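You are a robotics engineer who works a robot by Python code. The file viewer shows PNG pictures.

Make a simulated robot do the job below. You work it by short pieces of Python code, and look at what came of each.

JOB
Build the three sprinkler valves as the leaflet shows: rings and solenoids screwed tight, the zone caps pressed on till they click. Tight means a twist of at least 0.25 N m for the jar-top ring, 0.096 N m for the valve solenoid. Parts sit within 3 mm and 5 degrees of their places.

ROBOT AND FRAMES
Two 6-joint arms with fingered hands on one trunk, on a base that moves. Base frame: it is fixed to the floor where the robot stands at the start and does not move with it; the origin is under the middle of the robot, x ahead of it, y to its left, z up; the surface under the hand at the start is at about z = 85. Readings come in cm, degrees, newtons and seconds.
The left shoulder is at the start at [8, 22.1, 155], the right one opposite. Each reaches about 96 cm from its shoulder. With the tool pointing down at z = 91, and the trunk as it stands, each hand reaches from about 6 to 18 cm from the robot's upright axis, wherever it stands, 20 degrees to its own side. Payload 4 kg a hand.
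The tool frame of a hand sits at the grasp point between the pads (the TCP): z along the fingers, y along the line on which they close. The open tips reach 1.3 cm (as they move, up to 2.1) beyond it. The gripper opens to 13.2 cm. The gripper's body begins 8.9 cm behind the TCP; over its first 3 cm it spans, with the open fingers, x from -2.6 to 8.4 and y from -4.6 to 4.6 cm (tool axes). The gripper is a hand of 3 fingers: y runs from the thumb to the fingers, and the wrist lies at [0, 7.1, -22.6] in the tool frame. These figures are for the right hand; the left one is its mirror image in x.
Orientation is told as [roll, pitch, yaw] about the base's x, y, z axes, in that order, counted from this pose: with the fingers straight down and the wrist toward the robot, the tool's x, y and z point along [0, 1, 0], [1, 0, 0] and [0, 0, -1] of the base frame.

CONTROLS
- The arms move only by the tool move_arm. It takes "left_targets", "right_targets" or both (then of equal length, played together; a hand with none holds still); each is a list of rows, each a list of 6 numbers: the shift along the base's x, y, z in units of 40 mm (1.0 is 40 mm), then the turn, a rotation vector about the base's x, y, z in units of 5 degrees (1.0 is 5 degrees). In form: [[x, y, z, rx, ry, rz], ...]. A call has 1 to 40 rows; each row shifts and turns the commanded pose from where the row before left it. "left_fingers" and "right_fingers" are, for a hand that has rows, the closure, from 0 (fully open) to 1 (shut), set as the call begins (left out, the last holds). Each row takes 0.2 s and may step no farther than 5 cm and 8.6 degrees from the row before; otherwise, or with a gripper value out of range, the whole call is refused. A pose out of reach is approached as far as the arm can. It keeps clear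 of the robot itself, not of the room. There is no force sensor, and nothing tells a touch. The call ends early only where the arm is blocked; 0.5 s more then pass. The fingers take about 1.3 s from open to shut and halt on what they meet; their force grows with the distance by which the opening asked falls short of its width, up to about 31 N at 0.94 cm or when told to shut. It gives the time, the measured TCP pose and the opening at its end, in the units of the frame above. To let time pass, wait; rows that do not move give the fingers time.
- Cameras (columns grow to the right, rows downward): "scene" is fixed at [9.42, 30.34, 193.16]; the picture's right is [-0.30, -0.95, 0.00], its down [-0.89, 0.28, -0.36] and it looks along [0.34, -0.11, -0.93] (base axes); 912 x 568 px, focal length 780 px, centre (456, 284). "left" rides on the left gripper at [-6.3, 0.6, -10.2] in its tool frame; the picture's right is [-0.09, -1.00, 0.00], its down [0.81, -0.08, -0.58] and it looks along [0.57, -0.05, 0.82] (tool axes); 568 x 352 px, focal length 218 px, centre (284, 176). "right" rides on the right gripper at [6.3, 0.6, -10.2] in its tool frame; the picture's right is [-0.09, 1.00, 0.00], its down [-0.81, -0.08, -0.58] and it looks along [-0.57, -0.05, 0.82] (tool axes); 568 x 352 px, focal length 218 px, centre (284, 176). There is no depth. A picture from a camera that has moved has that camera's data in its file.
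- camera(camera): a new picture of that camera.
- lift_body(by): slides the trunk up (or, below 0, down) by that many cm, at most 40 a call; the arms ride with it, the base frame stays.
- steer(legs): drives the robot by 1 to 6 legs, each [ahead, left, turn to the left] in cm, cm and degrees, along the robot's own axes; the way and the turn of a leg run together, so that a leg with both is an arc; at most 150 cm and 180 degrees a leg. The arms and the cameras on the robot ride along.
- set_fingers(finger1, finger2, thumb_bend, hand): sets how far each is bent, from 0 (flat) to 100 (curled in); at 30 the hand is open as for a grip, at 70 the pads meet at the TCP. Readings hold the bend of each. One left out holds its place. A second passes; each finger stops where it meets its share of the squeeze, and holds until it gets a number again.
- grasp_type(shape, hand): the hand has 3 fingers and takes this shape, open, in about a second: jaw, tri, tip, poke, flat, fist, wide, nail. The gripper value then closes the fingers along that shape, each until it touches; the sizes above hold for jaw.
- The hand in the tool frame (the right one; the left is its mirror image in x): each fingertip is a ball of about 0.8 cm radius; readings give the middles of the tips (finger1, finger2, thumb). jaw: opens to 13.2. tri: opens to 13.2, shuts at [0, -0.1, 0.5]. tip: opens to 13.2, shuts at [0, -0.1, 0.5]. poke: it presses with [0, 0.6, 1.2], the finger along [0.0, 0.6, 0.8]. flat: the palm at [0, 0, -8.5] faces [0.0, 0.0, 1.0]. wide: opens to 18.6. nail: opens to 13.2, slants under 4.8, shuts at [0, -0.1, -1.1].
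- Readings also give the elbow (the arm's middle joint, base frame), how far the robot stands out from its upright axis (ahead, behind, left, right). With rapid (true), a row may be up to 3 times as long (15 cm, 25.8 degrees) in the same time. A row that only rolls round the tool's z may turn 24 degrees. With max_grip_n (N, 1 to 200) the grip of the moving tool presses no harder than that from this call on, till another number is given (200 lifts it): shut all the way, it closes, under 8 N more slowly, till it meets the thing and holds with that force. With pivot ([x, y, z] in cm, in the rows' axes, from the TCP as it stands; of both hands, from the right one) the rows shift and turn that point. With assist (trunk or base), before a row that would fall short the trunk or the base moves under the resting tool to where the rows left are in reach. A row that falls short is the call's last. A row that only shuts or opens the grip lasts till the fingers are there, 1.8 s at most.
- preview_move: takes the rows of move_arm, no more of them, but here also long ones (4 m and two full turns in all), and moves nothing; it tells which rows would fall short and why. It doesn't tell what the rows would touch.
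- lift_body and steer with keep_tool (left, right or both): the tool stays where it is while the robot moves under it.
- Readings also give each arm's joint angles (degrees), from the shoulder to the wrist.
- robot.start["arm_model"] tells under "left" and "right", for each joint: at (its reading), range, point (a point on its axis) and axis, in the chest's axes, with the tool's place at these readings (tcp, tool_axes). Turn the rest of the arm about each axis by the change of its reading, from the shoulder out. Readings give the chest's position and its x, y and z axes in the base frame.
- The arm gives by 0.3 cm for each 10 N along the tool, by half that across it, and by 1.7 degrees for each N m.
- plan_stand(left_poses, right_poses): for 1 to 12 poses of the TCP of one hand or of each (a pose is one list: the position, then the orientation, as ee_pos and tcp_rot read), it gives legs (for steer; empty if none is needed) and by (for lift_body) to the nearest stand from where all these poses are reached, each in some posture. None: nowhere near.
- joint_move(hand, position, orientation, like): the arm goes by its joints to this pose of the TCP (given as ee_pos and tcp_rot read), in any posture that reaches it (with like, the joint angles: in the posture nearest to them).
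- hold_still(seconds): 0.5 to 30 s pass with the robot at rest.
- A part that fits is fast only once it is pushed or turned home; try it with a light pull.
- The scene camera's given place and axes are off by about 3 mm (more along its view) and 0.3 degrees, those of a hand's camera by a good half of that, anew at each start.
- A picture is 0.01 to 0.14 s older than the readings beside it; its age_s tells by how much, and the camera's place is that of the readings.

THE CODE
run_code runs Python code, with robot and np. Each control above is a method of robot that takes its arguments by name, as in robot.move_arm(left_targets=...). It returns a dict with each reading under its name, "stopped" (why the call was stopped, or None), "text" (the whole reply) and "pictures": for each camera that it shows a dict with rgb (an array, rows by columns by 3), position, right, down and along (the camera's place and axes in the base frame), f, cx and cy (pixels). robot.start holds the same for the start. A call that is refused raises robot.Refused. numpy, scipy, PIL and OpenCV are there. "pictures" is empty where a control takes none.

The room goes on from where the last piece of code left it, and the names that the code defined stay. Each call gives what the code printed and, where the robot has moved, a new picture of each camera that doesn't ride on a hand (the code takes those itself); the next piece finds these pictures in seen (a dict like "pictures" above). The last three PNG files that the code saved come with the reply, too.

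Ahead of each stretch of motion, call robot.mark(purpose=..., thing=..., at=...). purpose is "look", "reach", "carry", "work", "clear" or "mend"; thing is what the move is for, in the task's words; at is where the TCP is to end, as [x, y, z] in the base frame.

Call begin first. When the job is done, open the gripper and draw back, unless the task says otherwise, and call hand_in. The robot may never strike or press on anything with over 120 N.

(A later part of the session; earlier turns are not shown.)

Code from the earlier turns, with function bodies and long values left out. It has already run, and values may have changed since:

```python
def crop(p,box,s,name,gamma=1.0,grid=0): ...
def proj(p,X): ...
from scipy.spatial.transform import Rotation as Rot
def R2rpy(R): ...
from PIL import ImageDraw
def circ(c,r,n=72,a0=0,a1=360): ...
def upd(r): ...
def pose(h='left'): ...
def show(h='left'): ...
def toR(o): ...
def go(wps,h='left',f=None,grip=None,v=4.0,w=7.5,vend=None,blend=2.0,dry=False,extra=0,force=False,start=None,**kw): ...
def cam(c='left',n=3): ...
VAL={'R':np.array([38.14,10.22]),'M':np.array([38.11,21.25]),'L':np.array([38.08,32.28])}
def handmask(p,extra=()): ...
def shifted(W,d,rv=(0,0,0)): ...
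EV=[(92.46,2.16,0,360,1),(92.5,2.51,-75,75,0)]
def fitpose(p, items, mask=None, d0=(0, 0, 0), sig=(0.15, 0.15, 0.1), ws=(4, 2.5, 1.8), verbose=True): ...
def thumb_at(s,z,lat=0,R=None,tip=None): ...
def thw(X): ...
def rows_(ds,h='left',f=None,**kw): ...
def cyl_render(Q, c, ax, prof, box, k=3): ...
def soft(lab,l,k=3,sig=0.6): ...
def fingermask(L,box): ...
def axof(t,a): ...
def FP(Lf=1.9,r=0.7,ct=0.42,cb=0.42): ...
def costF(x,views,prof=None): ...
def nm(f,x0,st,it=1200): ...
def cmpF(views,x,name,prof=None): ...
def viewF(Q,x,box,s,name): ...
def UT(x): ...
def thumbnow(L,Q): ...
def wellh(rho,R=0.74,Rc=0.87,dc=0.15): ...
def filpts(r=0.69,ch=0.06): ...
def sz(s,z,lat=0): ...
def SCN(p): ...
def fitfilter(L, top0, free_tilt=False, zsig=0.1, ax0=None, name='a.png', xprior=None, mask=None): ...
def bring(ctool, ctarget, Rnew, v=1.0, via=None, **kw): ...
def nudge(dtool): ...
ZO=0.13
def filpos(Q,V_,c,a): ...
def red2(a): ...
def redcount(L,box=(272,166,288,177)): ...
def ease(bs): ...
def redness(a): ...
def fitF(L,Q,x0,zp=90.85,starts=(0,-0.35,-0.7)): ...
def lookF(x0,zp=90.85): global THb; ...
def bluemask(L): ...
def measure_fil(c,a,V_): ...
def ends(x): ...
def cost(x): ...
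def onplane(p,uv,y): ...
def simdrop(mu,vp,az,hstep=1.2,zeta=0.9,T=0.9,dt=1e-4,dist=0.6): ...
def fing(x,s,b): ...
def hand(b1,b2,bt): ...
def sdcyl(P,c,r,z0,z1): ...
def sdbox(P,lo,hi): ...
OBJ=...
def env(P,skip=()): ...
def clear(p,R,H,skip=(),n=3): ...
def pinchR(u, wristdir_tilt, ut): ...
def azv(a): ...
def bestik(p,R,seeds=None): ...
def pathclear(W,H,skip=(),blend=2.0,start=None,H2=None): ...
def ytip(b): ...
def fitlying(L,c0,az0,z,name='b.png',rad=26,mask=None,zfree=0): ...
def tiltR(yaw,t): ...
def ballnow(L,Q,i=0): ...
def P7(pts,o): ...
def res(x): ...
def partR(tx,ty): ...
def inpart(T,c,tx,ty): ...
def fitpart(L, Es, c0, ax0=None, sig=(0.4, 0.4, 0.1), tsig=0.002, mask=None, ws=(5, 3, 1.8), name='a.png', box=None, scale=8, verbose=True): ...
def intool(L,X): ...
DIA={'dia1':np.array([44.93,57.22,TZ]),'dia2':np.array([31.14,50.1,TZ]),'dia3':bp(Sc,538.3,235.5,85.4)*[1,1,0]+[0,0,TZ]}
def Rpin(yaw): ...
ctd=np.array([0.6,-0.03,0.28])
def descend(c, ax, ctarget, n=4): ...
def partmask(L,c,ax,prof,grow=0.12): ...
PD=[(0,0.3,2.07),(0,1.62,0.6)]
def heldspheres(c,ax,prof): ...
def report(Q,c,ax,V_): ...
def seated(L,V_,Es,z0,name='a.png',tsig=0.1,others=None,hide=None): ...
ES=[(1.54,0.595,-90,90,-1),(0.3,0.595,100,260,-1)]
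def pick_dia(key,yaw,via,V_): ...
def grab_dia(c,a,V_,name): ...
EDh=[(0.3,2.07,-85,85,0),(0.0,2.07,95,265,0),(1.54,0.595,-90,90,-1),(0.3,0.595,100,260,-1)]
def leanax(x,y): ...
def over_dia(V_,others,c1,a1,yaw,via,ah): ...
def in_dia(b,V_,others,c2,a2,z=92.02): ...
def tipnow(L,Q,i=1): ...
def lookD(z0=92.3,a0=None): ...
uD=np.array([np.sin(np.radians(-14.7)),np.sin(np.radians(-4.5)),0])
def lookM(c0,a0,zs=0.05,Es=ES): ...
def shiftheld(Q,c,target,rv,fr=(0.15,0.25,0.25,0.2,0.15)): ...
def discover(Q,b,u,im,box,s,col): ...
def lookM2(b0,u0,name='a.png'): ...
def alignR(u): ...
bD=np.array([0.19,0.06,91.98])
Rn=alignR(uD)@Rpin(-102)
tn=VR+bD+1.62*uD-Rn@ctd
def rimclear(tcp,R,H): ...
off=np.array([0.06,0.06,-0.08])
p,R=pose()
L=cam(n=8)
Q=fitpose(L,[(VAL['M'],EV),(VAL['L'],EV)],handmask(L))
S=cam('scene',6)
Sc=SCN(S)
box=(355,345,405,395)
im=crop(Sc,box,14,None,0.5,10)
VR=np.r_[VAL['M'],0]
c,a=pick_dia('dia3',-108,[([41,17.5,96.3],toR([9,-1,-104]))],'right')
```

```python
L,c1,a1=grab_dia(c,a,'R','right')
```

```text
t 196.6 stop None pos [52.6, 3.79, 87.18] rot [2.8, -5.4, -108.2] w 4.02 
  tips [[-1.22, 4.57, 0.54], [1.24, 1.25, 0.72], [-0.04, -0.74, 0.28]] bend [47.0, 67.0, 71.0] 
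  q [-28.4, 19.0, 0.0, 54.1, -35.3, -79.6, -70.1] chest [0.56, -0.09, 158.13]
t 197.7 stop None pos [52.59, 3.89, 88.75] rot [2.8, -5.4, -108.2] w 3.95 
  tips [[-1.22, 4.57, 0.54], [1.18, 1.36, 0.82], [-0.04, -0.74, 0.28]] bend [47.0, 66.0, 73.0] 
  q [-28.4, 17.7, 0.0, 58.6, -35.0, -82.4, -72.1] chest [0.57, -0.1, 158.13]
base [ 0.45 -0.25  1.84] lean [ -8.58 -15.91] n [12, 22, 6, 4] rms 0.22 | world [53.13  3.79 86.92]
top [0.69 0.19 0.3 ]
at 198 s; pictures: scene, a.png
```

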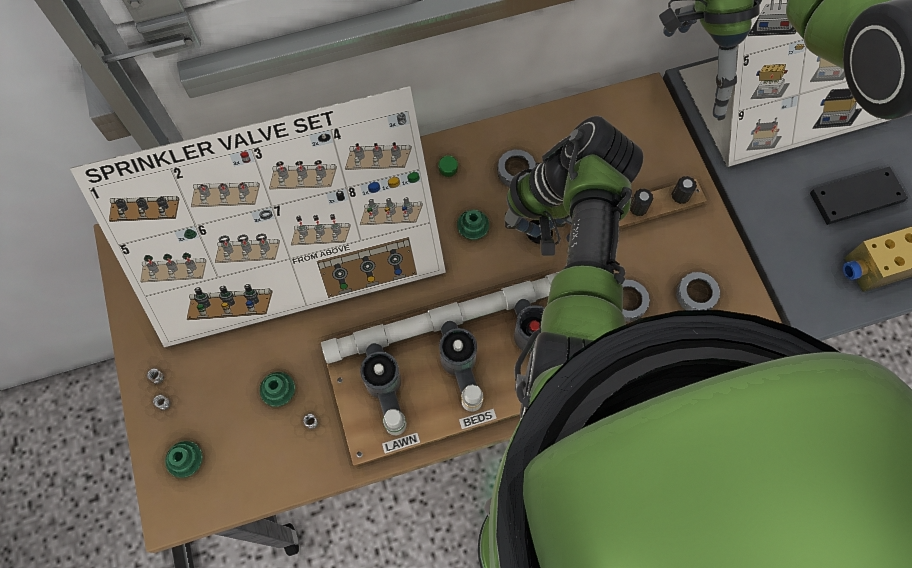

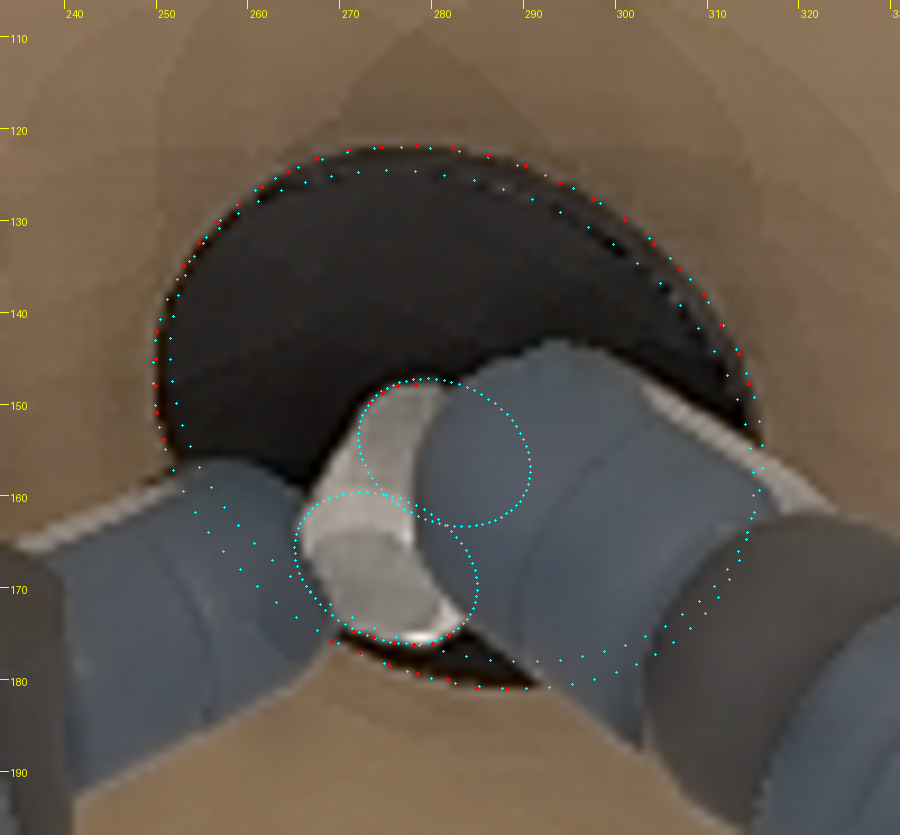

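```python
OBJ.pop('dia3');VK='R';VR=np.r_[VAL['R'],0]
p,R=pose()
b,c2,a2=over_dia('R',['R','M'],c1,a1,-104,[(p+[-2,0.6,5.2],R),(np.array([44,7.6,96.7]),None)],leanax(-4.5,-8.5))
```

```text
closest ((1.14, 'vR', 78), array([37.7, 10.3, 95.9]))
t 200.0 stop None pos [37.64, 10.51, 95.59] rot [4.6, -8.3, -104.3] w 3.95 
  tips [[-1.22, 4.57, 0.54], [1.18, 1.36, 0.82], [0.03, -0.72, 0.31]] bend [47.0, 66.0, 73.0] 
  q [-29.0, -11.7, 0.0, 105.0, -31.9, -96.9, -76.3] chest [0.42, -0.03, 158.32]
offset [-0.    0.01 -0.  ] rot [-0.33  0.14  0.12] n [26, 1, 60, 23] rms px 0.3
base [ 0.43 -0.28  1.83] lean [ -9.54 -16.92] n [9, 18, 6, 4] rms 0.36 | world [38.2  10.38 93.78]
base rel. axis [ 0.03  0.12 93.77] tilt x,y deg [ 2.7 -9. ]
at 200 s; pictures: scene, b.png
```

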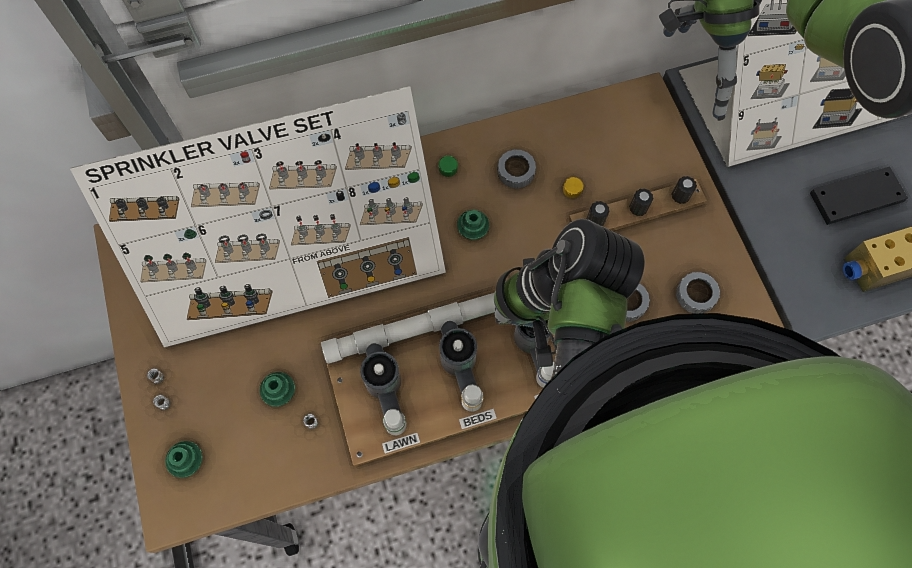

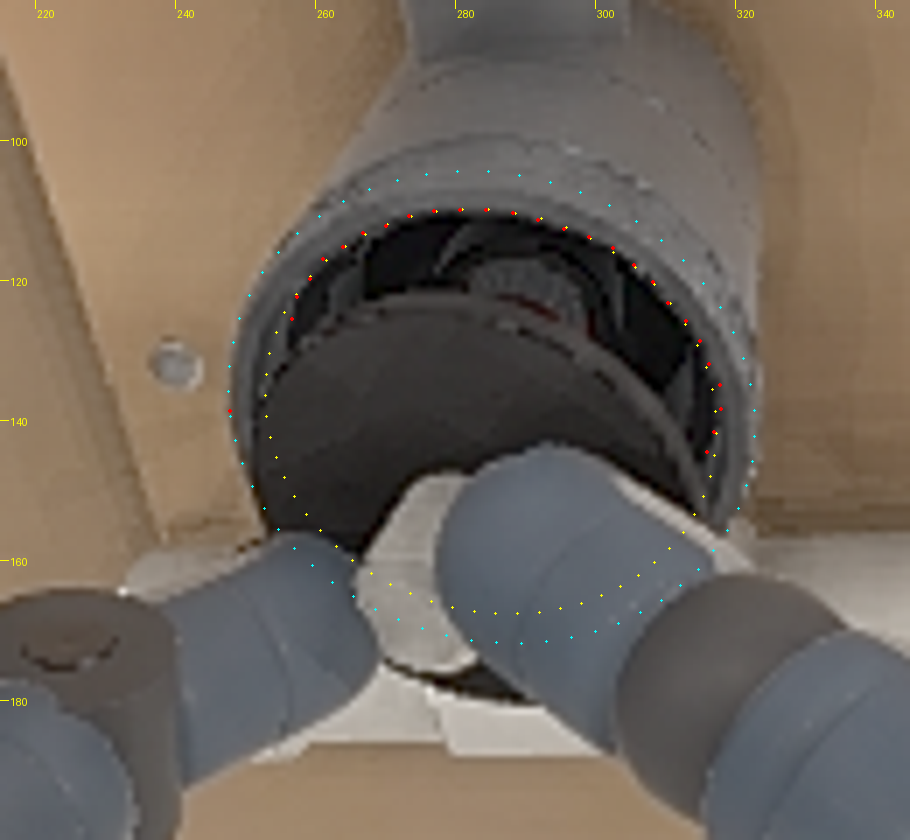

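```python
d=np.array([-0.12,0.22,92.7])-b
rows_([d*[0.7,0.7,0.45],d*[0.3,0.3,0.35],d*[0,0,0.2]]);show()
def lookR(c,a,name='b.png'):
    L=cam(n=6);m=partmask(L,c,a,PD,grow=0.02)
    Q=fitpose(L,[(VAL['R'],[(92.46,2.16,100,260,1)]),(VAL['M'],EV)],handmask(L))
    c,a=fitpart(L,EDh,c,ax0=a,tsig=0.05,sig=(0.1,0.1,0.03),ws=(2,1.5),name=None);b=report(Q,c,a,'R')
    box=(230,105,330,200);im=crop(Q,box,11,None,0.45,10);discover(Q,b,-Q['R']@a,im,box,11,(255,0,0));d=ImageDraw.Draw(im)
    for x,y in (proj(Q,circ(VR+[0,0,92.46],2.16,60))-box[:2])*11:d.ellipse([x-1,y-1,x+1,y+1],fill=(255,255,0))
    im.save(name);return L,Q,c,a,b
L,Q,c3,a3,b=lookR(c2,a2)
```

```text
t 201.0 stop None pos [37.45, 10.56, 94.67] rot [4.5, -8.3, -104.3] w 3.95 
  tips [[-1.22, 4.57, 0.54], [1.18, 1.36, 0.82], [0.03, -0.72, 0.31]] bend [47.0, 66.0, 73.0] 
  q [-29.0, -11.9, 0.0, 103.5, -31.8, -95.5, -75.3] chest [0.43, -0.03, 158.32]
offset [ 0.02  0.05 -0.08] rot [-0.43  0.25  0.25] n [21, 60, 25] rms px 0.3
base [ 0.42 -0.3   1.83] lean [-10.76 -17.95] n [5, 13, 6, 3] rms 0.48 | world [38.   10.46 92.86]
base rel. axis [-0.15  0.24 92.77] tilt x,y deg [  3.7 -10.1]
at 201 s; pictures: scene, b.png
```

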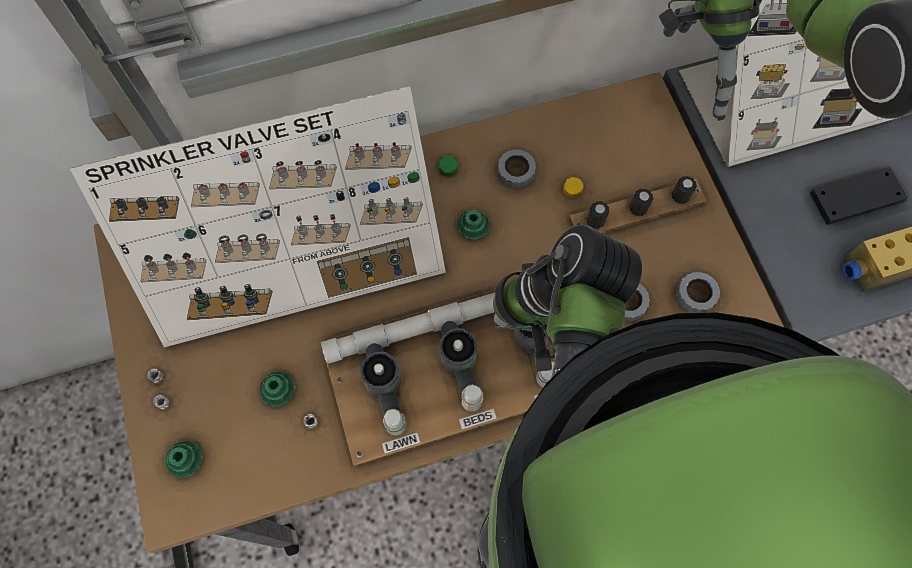

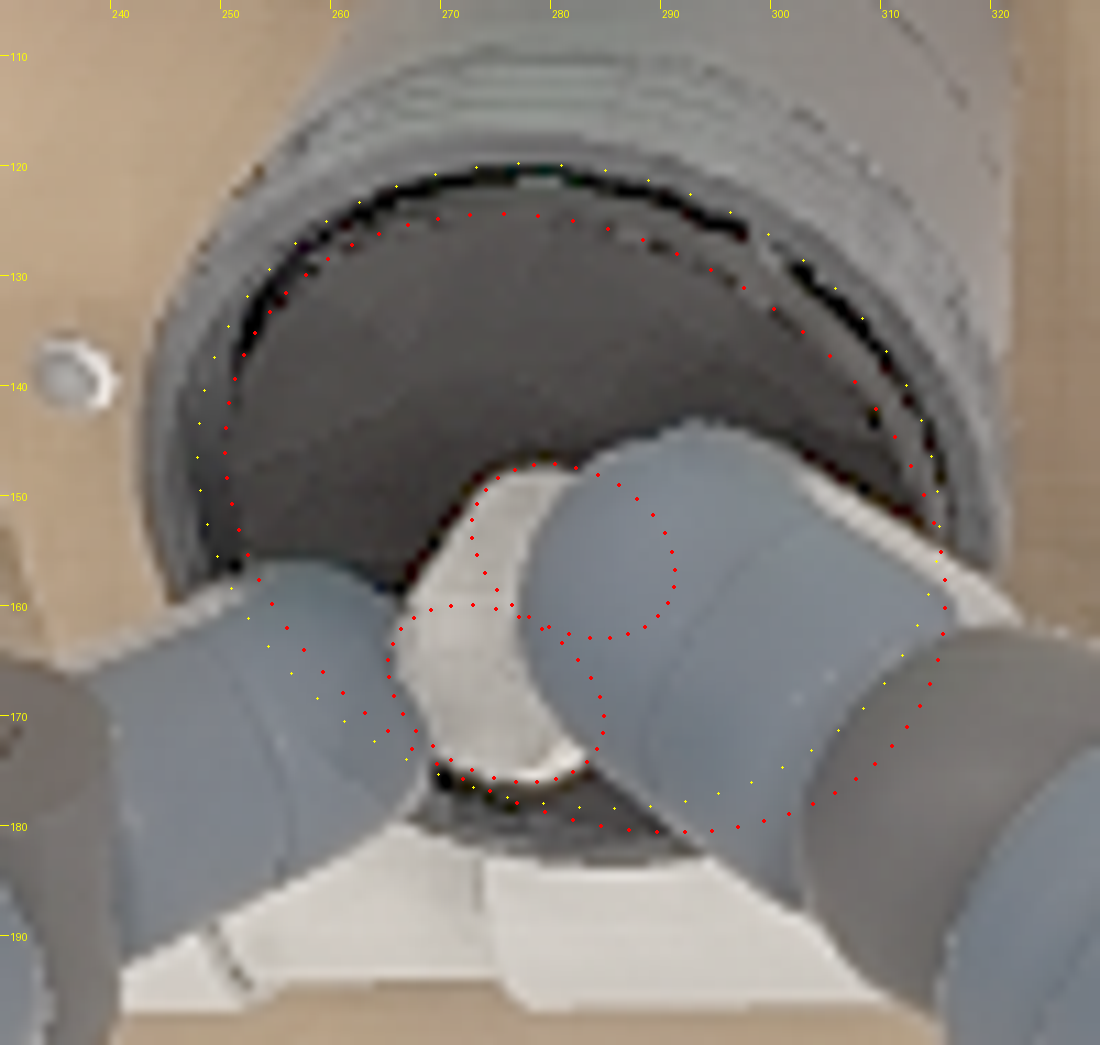

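```python
import inspect
show()
L,Q,c3,a3,b=lookR(c3,a3,'b.png')
from PIL import Image
Image.fromarray(np.clip(L['rgb'],0,255).astype(np.uint8)).resize((1136,704)).save('a.png')
```

```text
t 201.0 stop None pos [37.45, 10.56, 94.67] rot [4.5, -8.3, -104.3] w 3.95 
  tips [[-1.22, 4.57, 0.54], [1.18, 1.36, 0.82], [0.03, -0.72, 0.31]] bend [47.0, 66.0, 73.0] 
  q [-29.0, -11.9, 0.0, 103.5, -31.8, -95.5, -75.3] chest [0.43, -0.03, 158.32]
offset [ 0.03  0.05 -0.08] rot [-0.41  0.25  0.27] n [18, 60, 25] rms px 0.29
base [ 0.4  -0.31  1.82] lean [-11.75 -18.31] n [5, 15, 6, 4] rms 0.45 | world [37.99 10.47 92.86]
base rel. axis [-0.16  0.25 92.77] tilt x,y deg [  4.6 -10.6]
at 201 s; pictures: b.png, a.png
```

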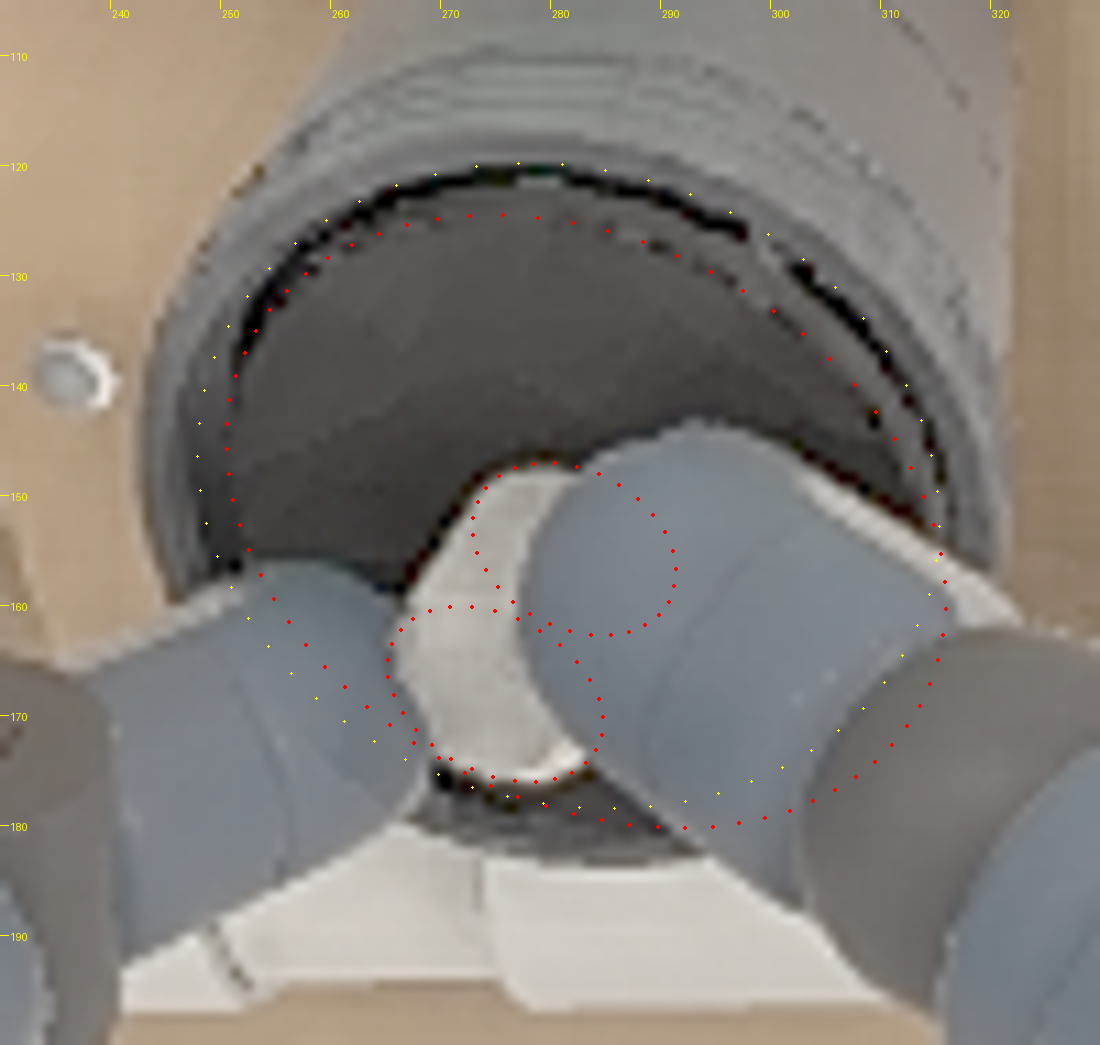

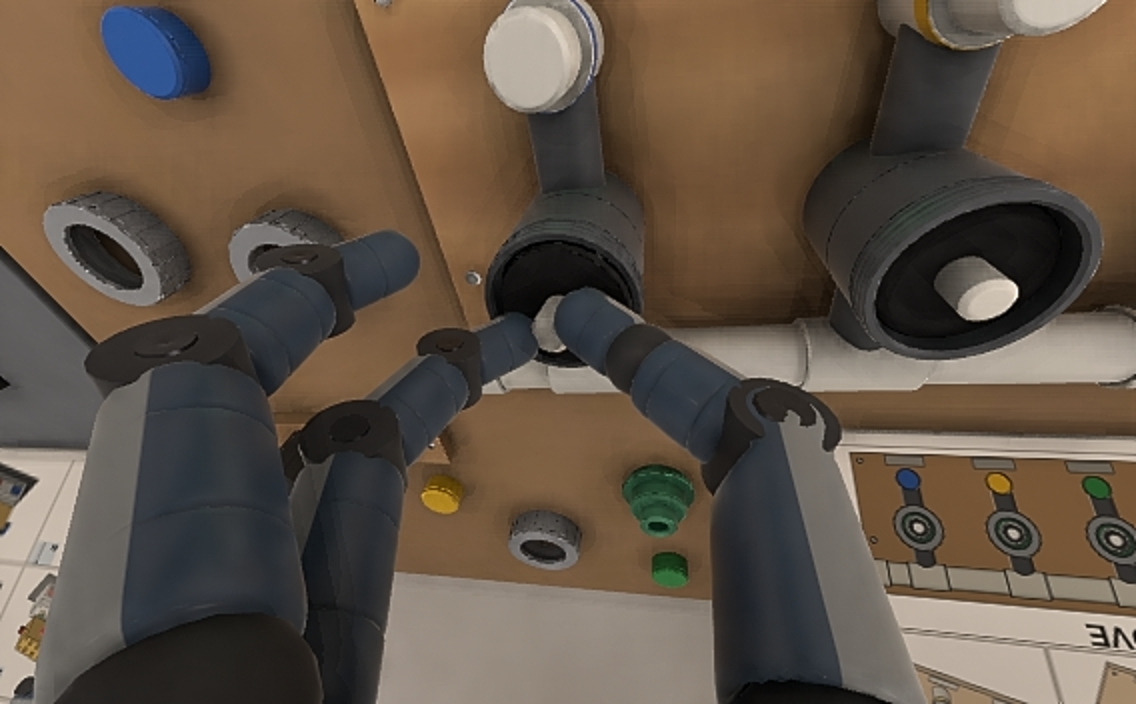

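```python
robot.mark(purpose="carry",thing="third diaphragm into the right valve",at=[37.6,10.3,94.0])
d=np.array([0.0,-0.03,92.57])-b
r=rows_([tuple(d*[0.2,0.2,0.45]),tuple(d*[0.4,0.4,0.35]),tuple(d*[0.4,0.4,0.2])])
show()
L,Q,c3,a3,b=lookR(c3,a3,'b.png')
```

```text
t 201.9 stop None pos [37.42, 10.17, 94.33] rot [4.5, -8.3, -104.3] w 3.95 
  tips [[-1.22, 4.57, 0.54], [1.18, 1.36, 0.82], [0.03, -0.72, 0.31]] bend [47.0, 66.0, 73.0] 
  q [-29.4, -11.6, 0.0, 102.8, -31.8, -95.4, -74.8] chest [0.43, -0.02, 158.32]
offset [ 0.09  0.12 -0.07] rot [-0.11  0.09  0.35] n [23, 60, 24] rms px 0.33
base [ 0.39 -0.32  1.82] lean [-11.9  -18.19] n [8, 18, 6, 3] rms 0.42 | world [37.95 10.09 92.52]
base rel. axis [-0.1   0.02 92.45] tilt x,y deg [  4.6 -10.9]
at 202 s; pictures: scene, b.png
```

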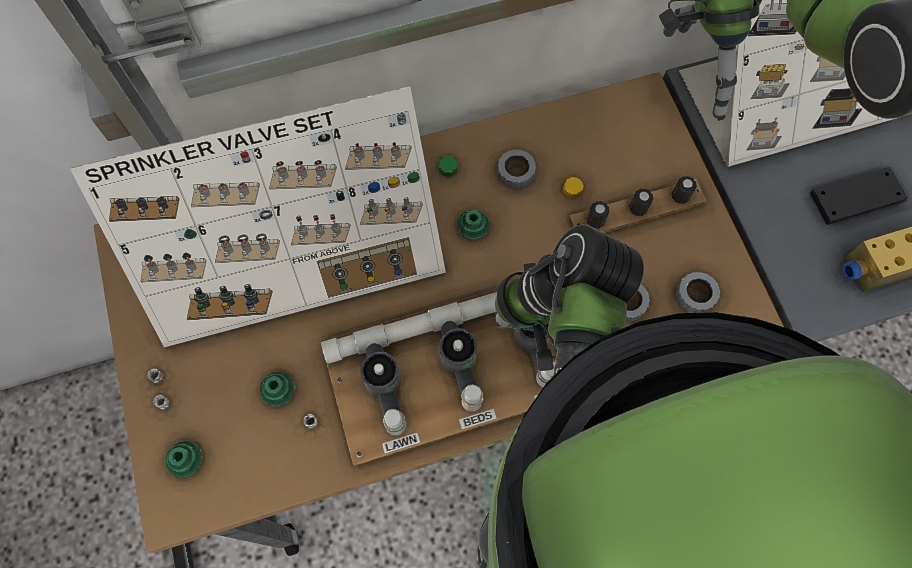

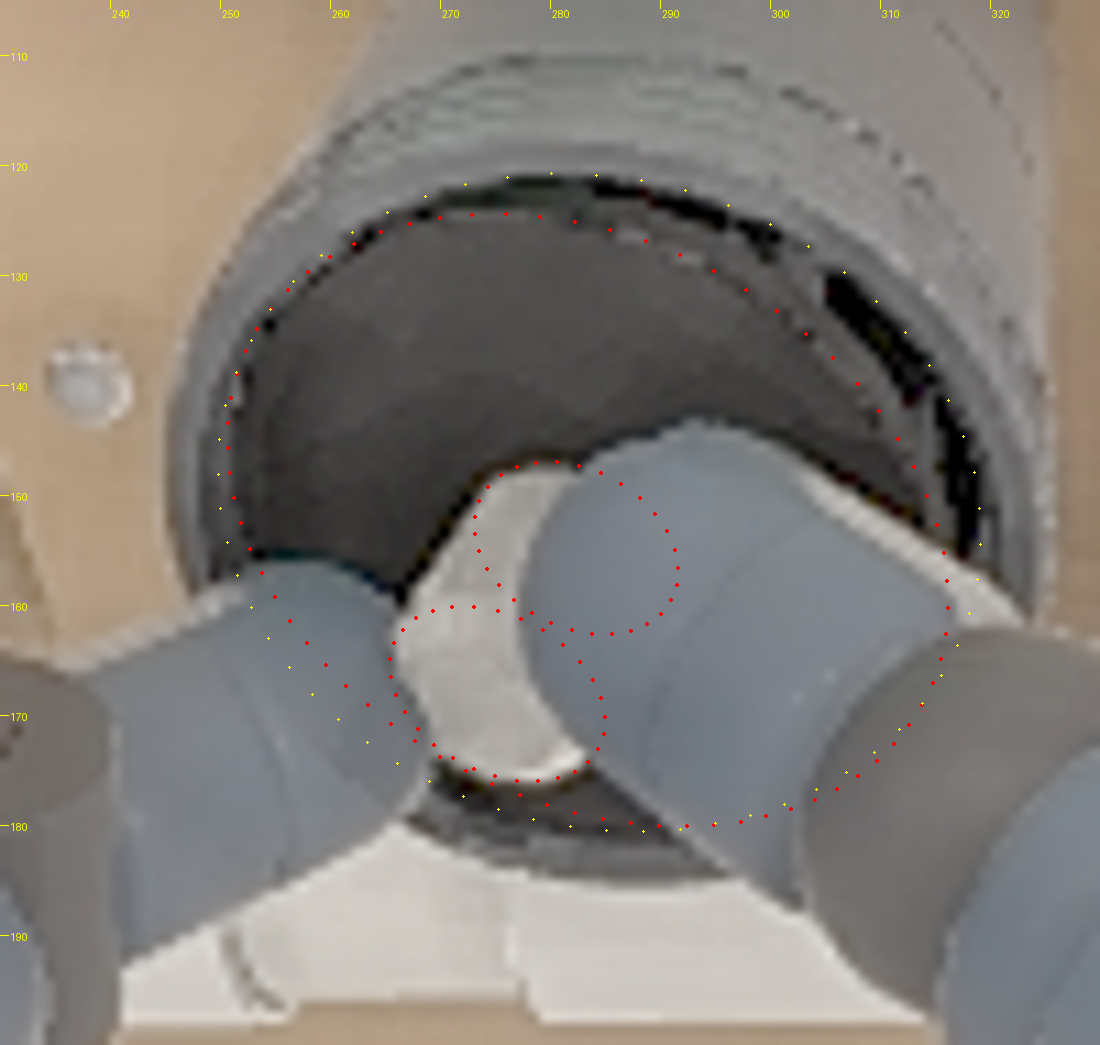

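```python
r=rows_([(0.06,-0.02,0),(0.03,-0.02,-0.05),(0,0,-0.1),(0,0,-0.1),(0,0,-0.05)])
show()
L,Q,c3,a3,b=lookR(c3,a3,'b.png')
```

```text
t 203.4 stop None pos [37.46, 10.32, 94.19] rot [4.6, -8.4, -104.3] w 4.43 
  tips [[-1.22, 4.57, 0.54], [1.2, 0.8, 0.61], [-0.03, -1.28, 0.61]] bend [47.0, 70.0, 70.0] 
  q [-29.4, -11.4, 0.0, 102.3, -31.7, -95.1, -74.6] chest [0.37, -0.02, 158.32]
offset [ 0.12 -0.07 -0.12] rot [-0.25  0.08  0.16] n [22, 60, 19] rms px 0.34
base [ 0.35 -0.41  1.82] lean [-10.29 -18.4 ] n [1, 10, 3, 3] rms 0.52 | world [37.97 10.34 92.36]
base rel. axis [-0.05  0.02 92.25] tilt x,y deg [  2.9 -10.5]
at 203 s; pictures: scene, b.png
```

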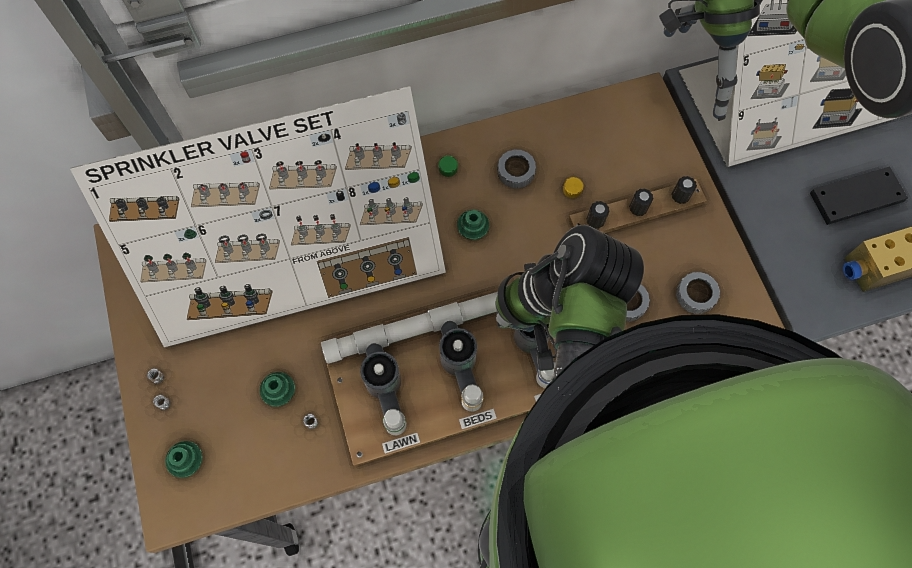

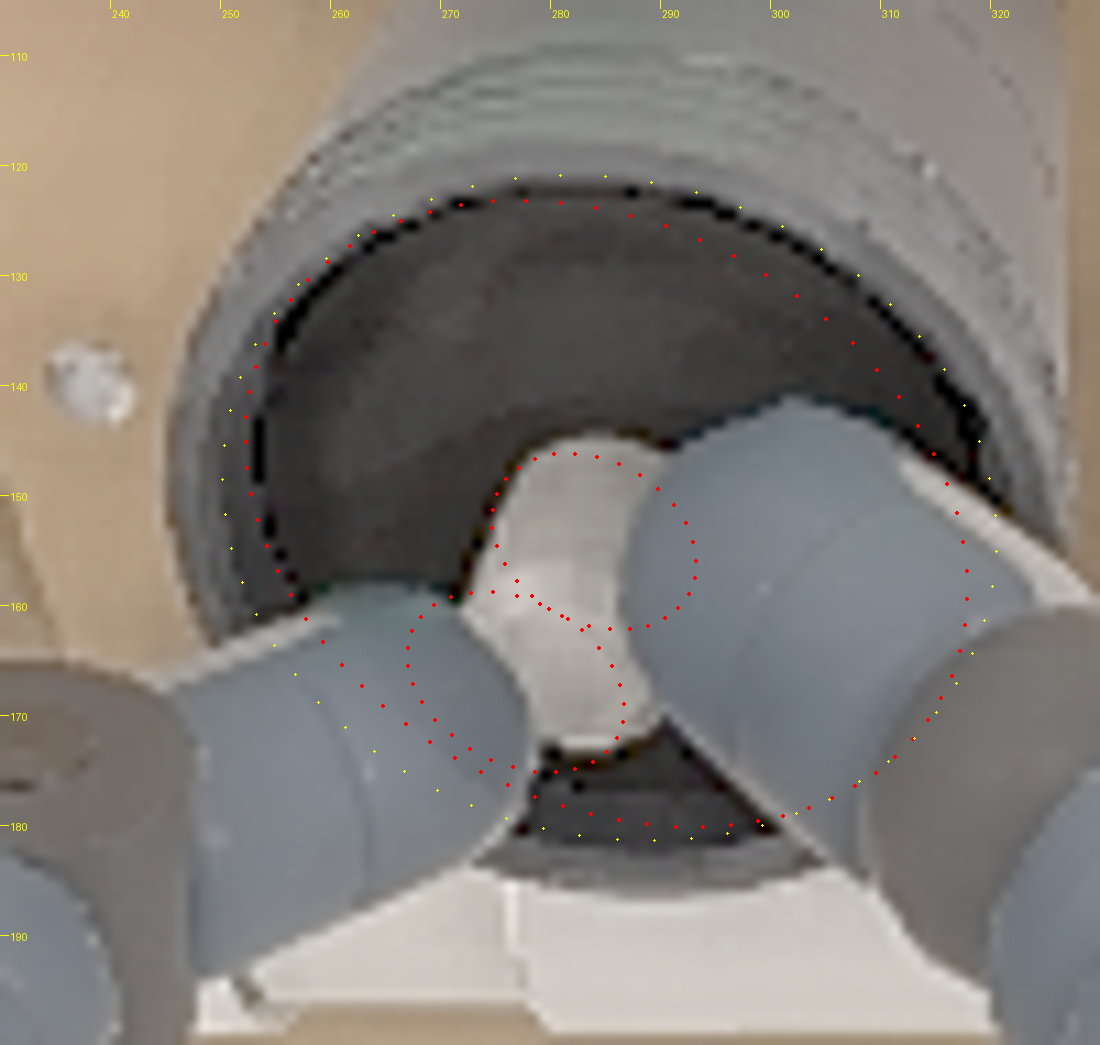

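```python
print(pose(),Q['tcp'])
for z0 in (92.0,92.2):
    c0=Q['R'].T@(np.array([VR[0],VR[1],z0])-Q['tcp']); a0=Q['R'].T@np.array([0,0,-1.])
    c,a=fitpart(L,EDh,c0,ax0=a0,tsig=0.1,sig=(0.1,0.1,0.2),ws=(3,2,1.5),name=None);b=report(Q,c,a,'R')
box=(230,105,330,200);im=crop(Q,box,11,None,0.45,10);discover(Q,b,-Q['R']@a,im,box,11,(255,0,0));im.save('b.png')
print(EDh,ES)
```

```text
(array([37.46, 10.32, 94.19]), array([[ 0.97, -0.24,  0.04],
       [-0.23, -0.96, -0.16],
       [ 0.08,  0.15, -0.99]])) [37.58 10.23 94.08]
base [ 0.45 -0.45  2.21] lean [-9.87 -9.99] n [8, 21, 5, 8] rms 0.46 | world [38.1  10.29 91.98]
base rel. axis [ 0.07 -0.03 91.87] tilt x,y deg [ 4.7 -2.5]
base [ 0.52 -0.36  1.98] lean [ 1.45 -8.03] n [10, 19, 5, 6] rms 0.67 | world [38.13 10.22 92.22]
base rel. axis [ 0.11 -0.1  92.11] tilt x,y deg [-5.6  2. ]
[(0.3, 2.07, -85, 85, 0), (0.0, 2.07, 95, 265, 0), (1.54, 0.595, -90, 90, -1), (0.3, 0.595, 100, 260, -1)] [(1.54, 0.595, -90, 90, -1), (0.3, 0.595, 100, 260, -1)]
at 203 s; pictures: b.png
```

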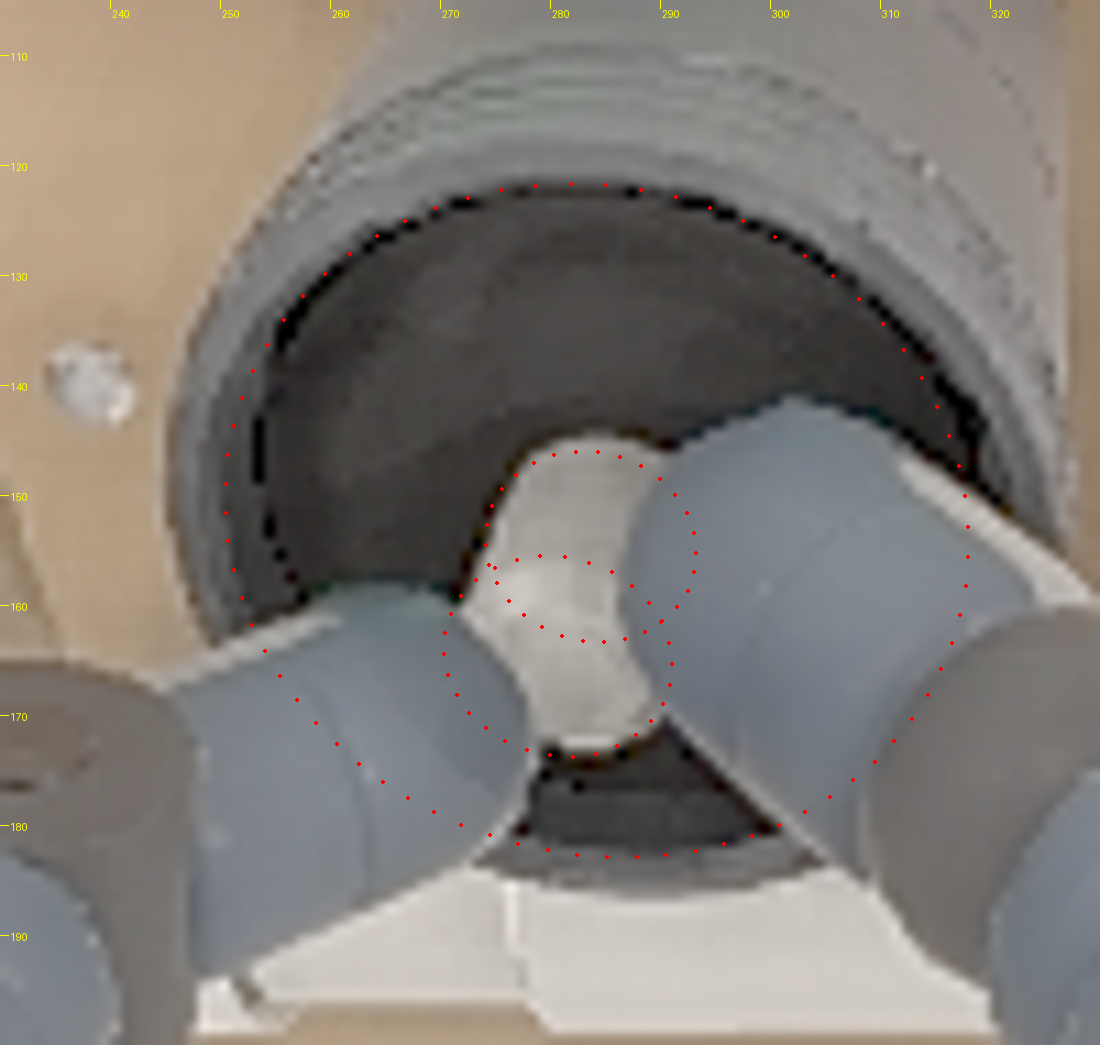

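```python
c0=Q['R'].T@(np.array([VR[0],VR[1],91.6])-Q['tcp']); a0=Q['R'].T@np.array([0,0,-1.])
c,a=fitpart(L,ES+[(0.3,2.09,-80,80,1)],c0,ax0=a0,tsig=0.05,sig=(0.05,0.05,0.2),ws=(3,2,1.5),name=None);b=report(Q,c,a,'R')
box=(230,105,330,200);im=crop(Q,box,11,None,0.45,10);discover(Q,b,-Q['R']@a,im,box,11,(255,0,0));im.save('b.png')
print(b)
p,R=pose()
for t in [[-1.22, 4.57, 0.54], [1.2, 0.8, 0.61], [-0.03, -1.28, 0.61]]: print(Q['tcp']+Q['R']@t-VR)
```

```text
base [ 0.4  -0.47  2.17] lean [-9.46 -9.81] n [6, 7, 3] rms 0.18 | world [38.06 10.33 92.01]
base rel. axis [ 0.03  0.01 91.89] tilt x,y deg [ 4.4 -2.2]
[ 0.03  0.01 91.89]
[-2.83 -4.18 94.14]
[ 0.43 -1.13 93.69]
[-0.26  1.14 93.28]
at 203 s; pictures: b.png
```

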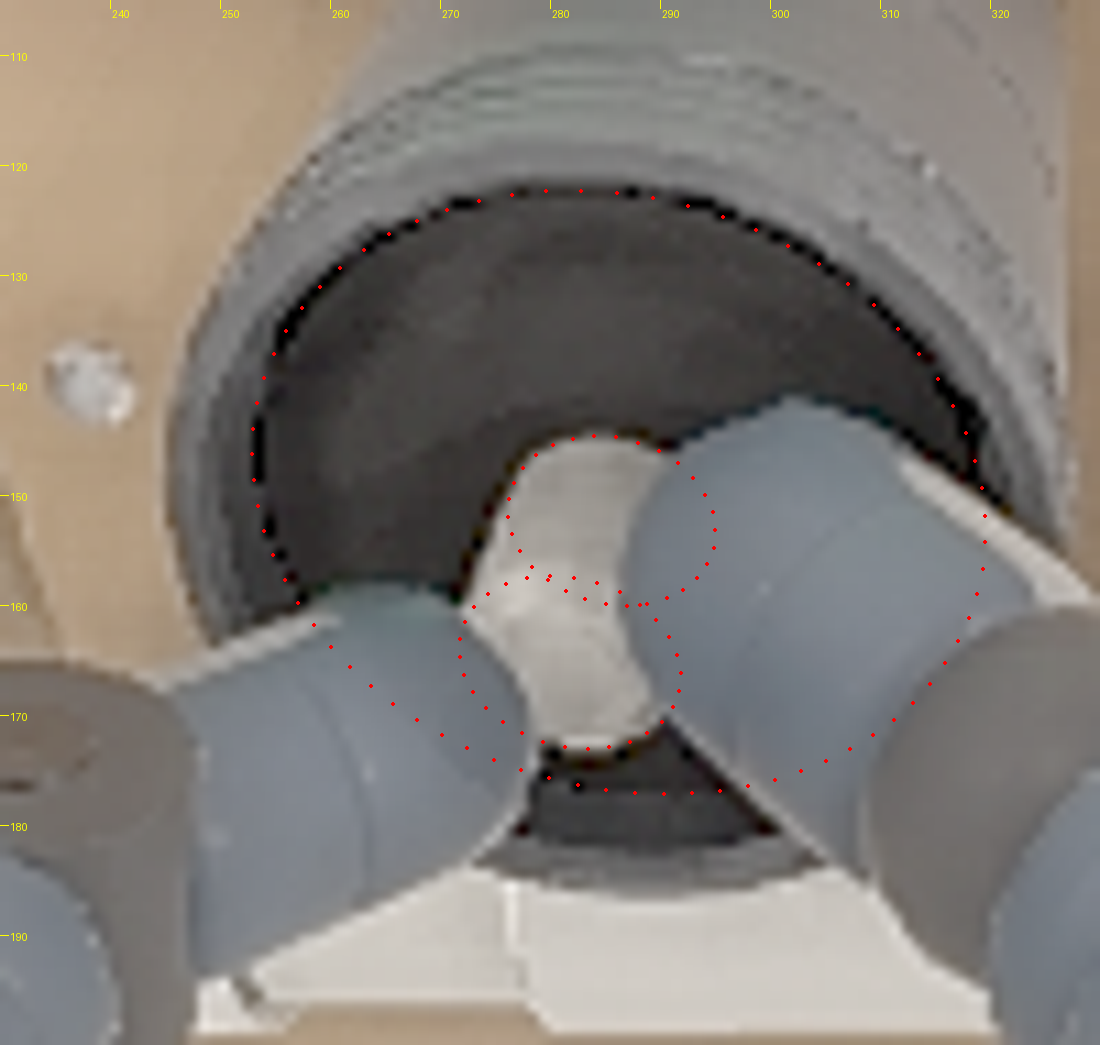

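```python
robot.mark(purpose="clear",thing="third diaphragm",at=[37.5,10.3,96.6])
r=robot.set_fingers(finger2=65.5,thumb_bend=68.5,hand='left');upd(r);show()
r=rows_([(0,0,0.3),(0,0,0.8),(0,0,0.9),(0,0,0.4)]);show()
L=cam(n=6)
out=seated(L,'R',ES+[(0.3,2.09,-80,80,1)],91.6,others=['R','M'])
```

```text
t 204.9 stop None pos [37.65, 10.15, 94.03] rot [4.6, -8.3, -104.3] w 4.71 
  tips [[-1.22, 4.57, 0.54], [1.16, 1.58, 0.61], [-0.03, -1.48, 0.23]] bend [47.0, 65.0, 64.0] 
  q [-29.4, -11.4, 0.0, 102.1, -31.7, -95.0, -74.5] chest [0.43, -0.06, 158.32]
t 206.2 stop None pos [37.56, 10.26, 96.43] rot [4.6, -8.3, -104.3] w 4.41 
  tips [[-1.22, 4.57, 0.54], [1.16, 1.58, 0.61], [0.01, -1.2, 0.43]] bend [47.0, 65.0, 69.0] 
  q [-29.4, -11.6, 0.0, 106.2, -32.0, -98.2, -76.6] chest [0.42, -0.03, 158.32]
base rel. axis [-0.02 -0.03 91.66] tilt x,y deg [-0.4 -0.8]
at 206 s; pictures: scene, a.png
```

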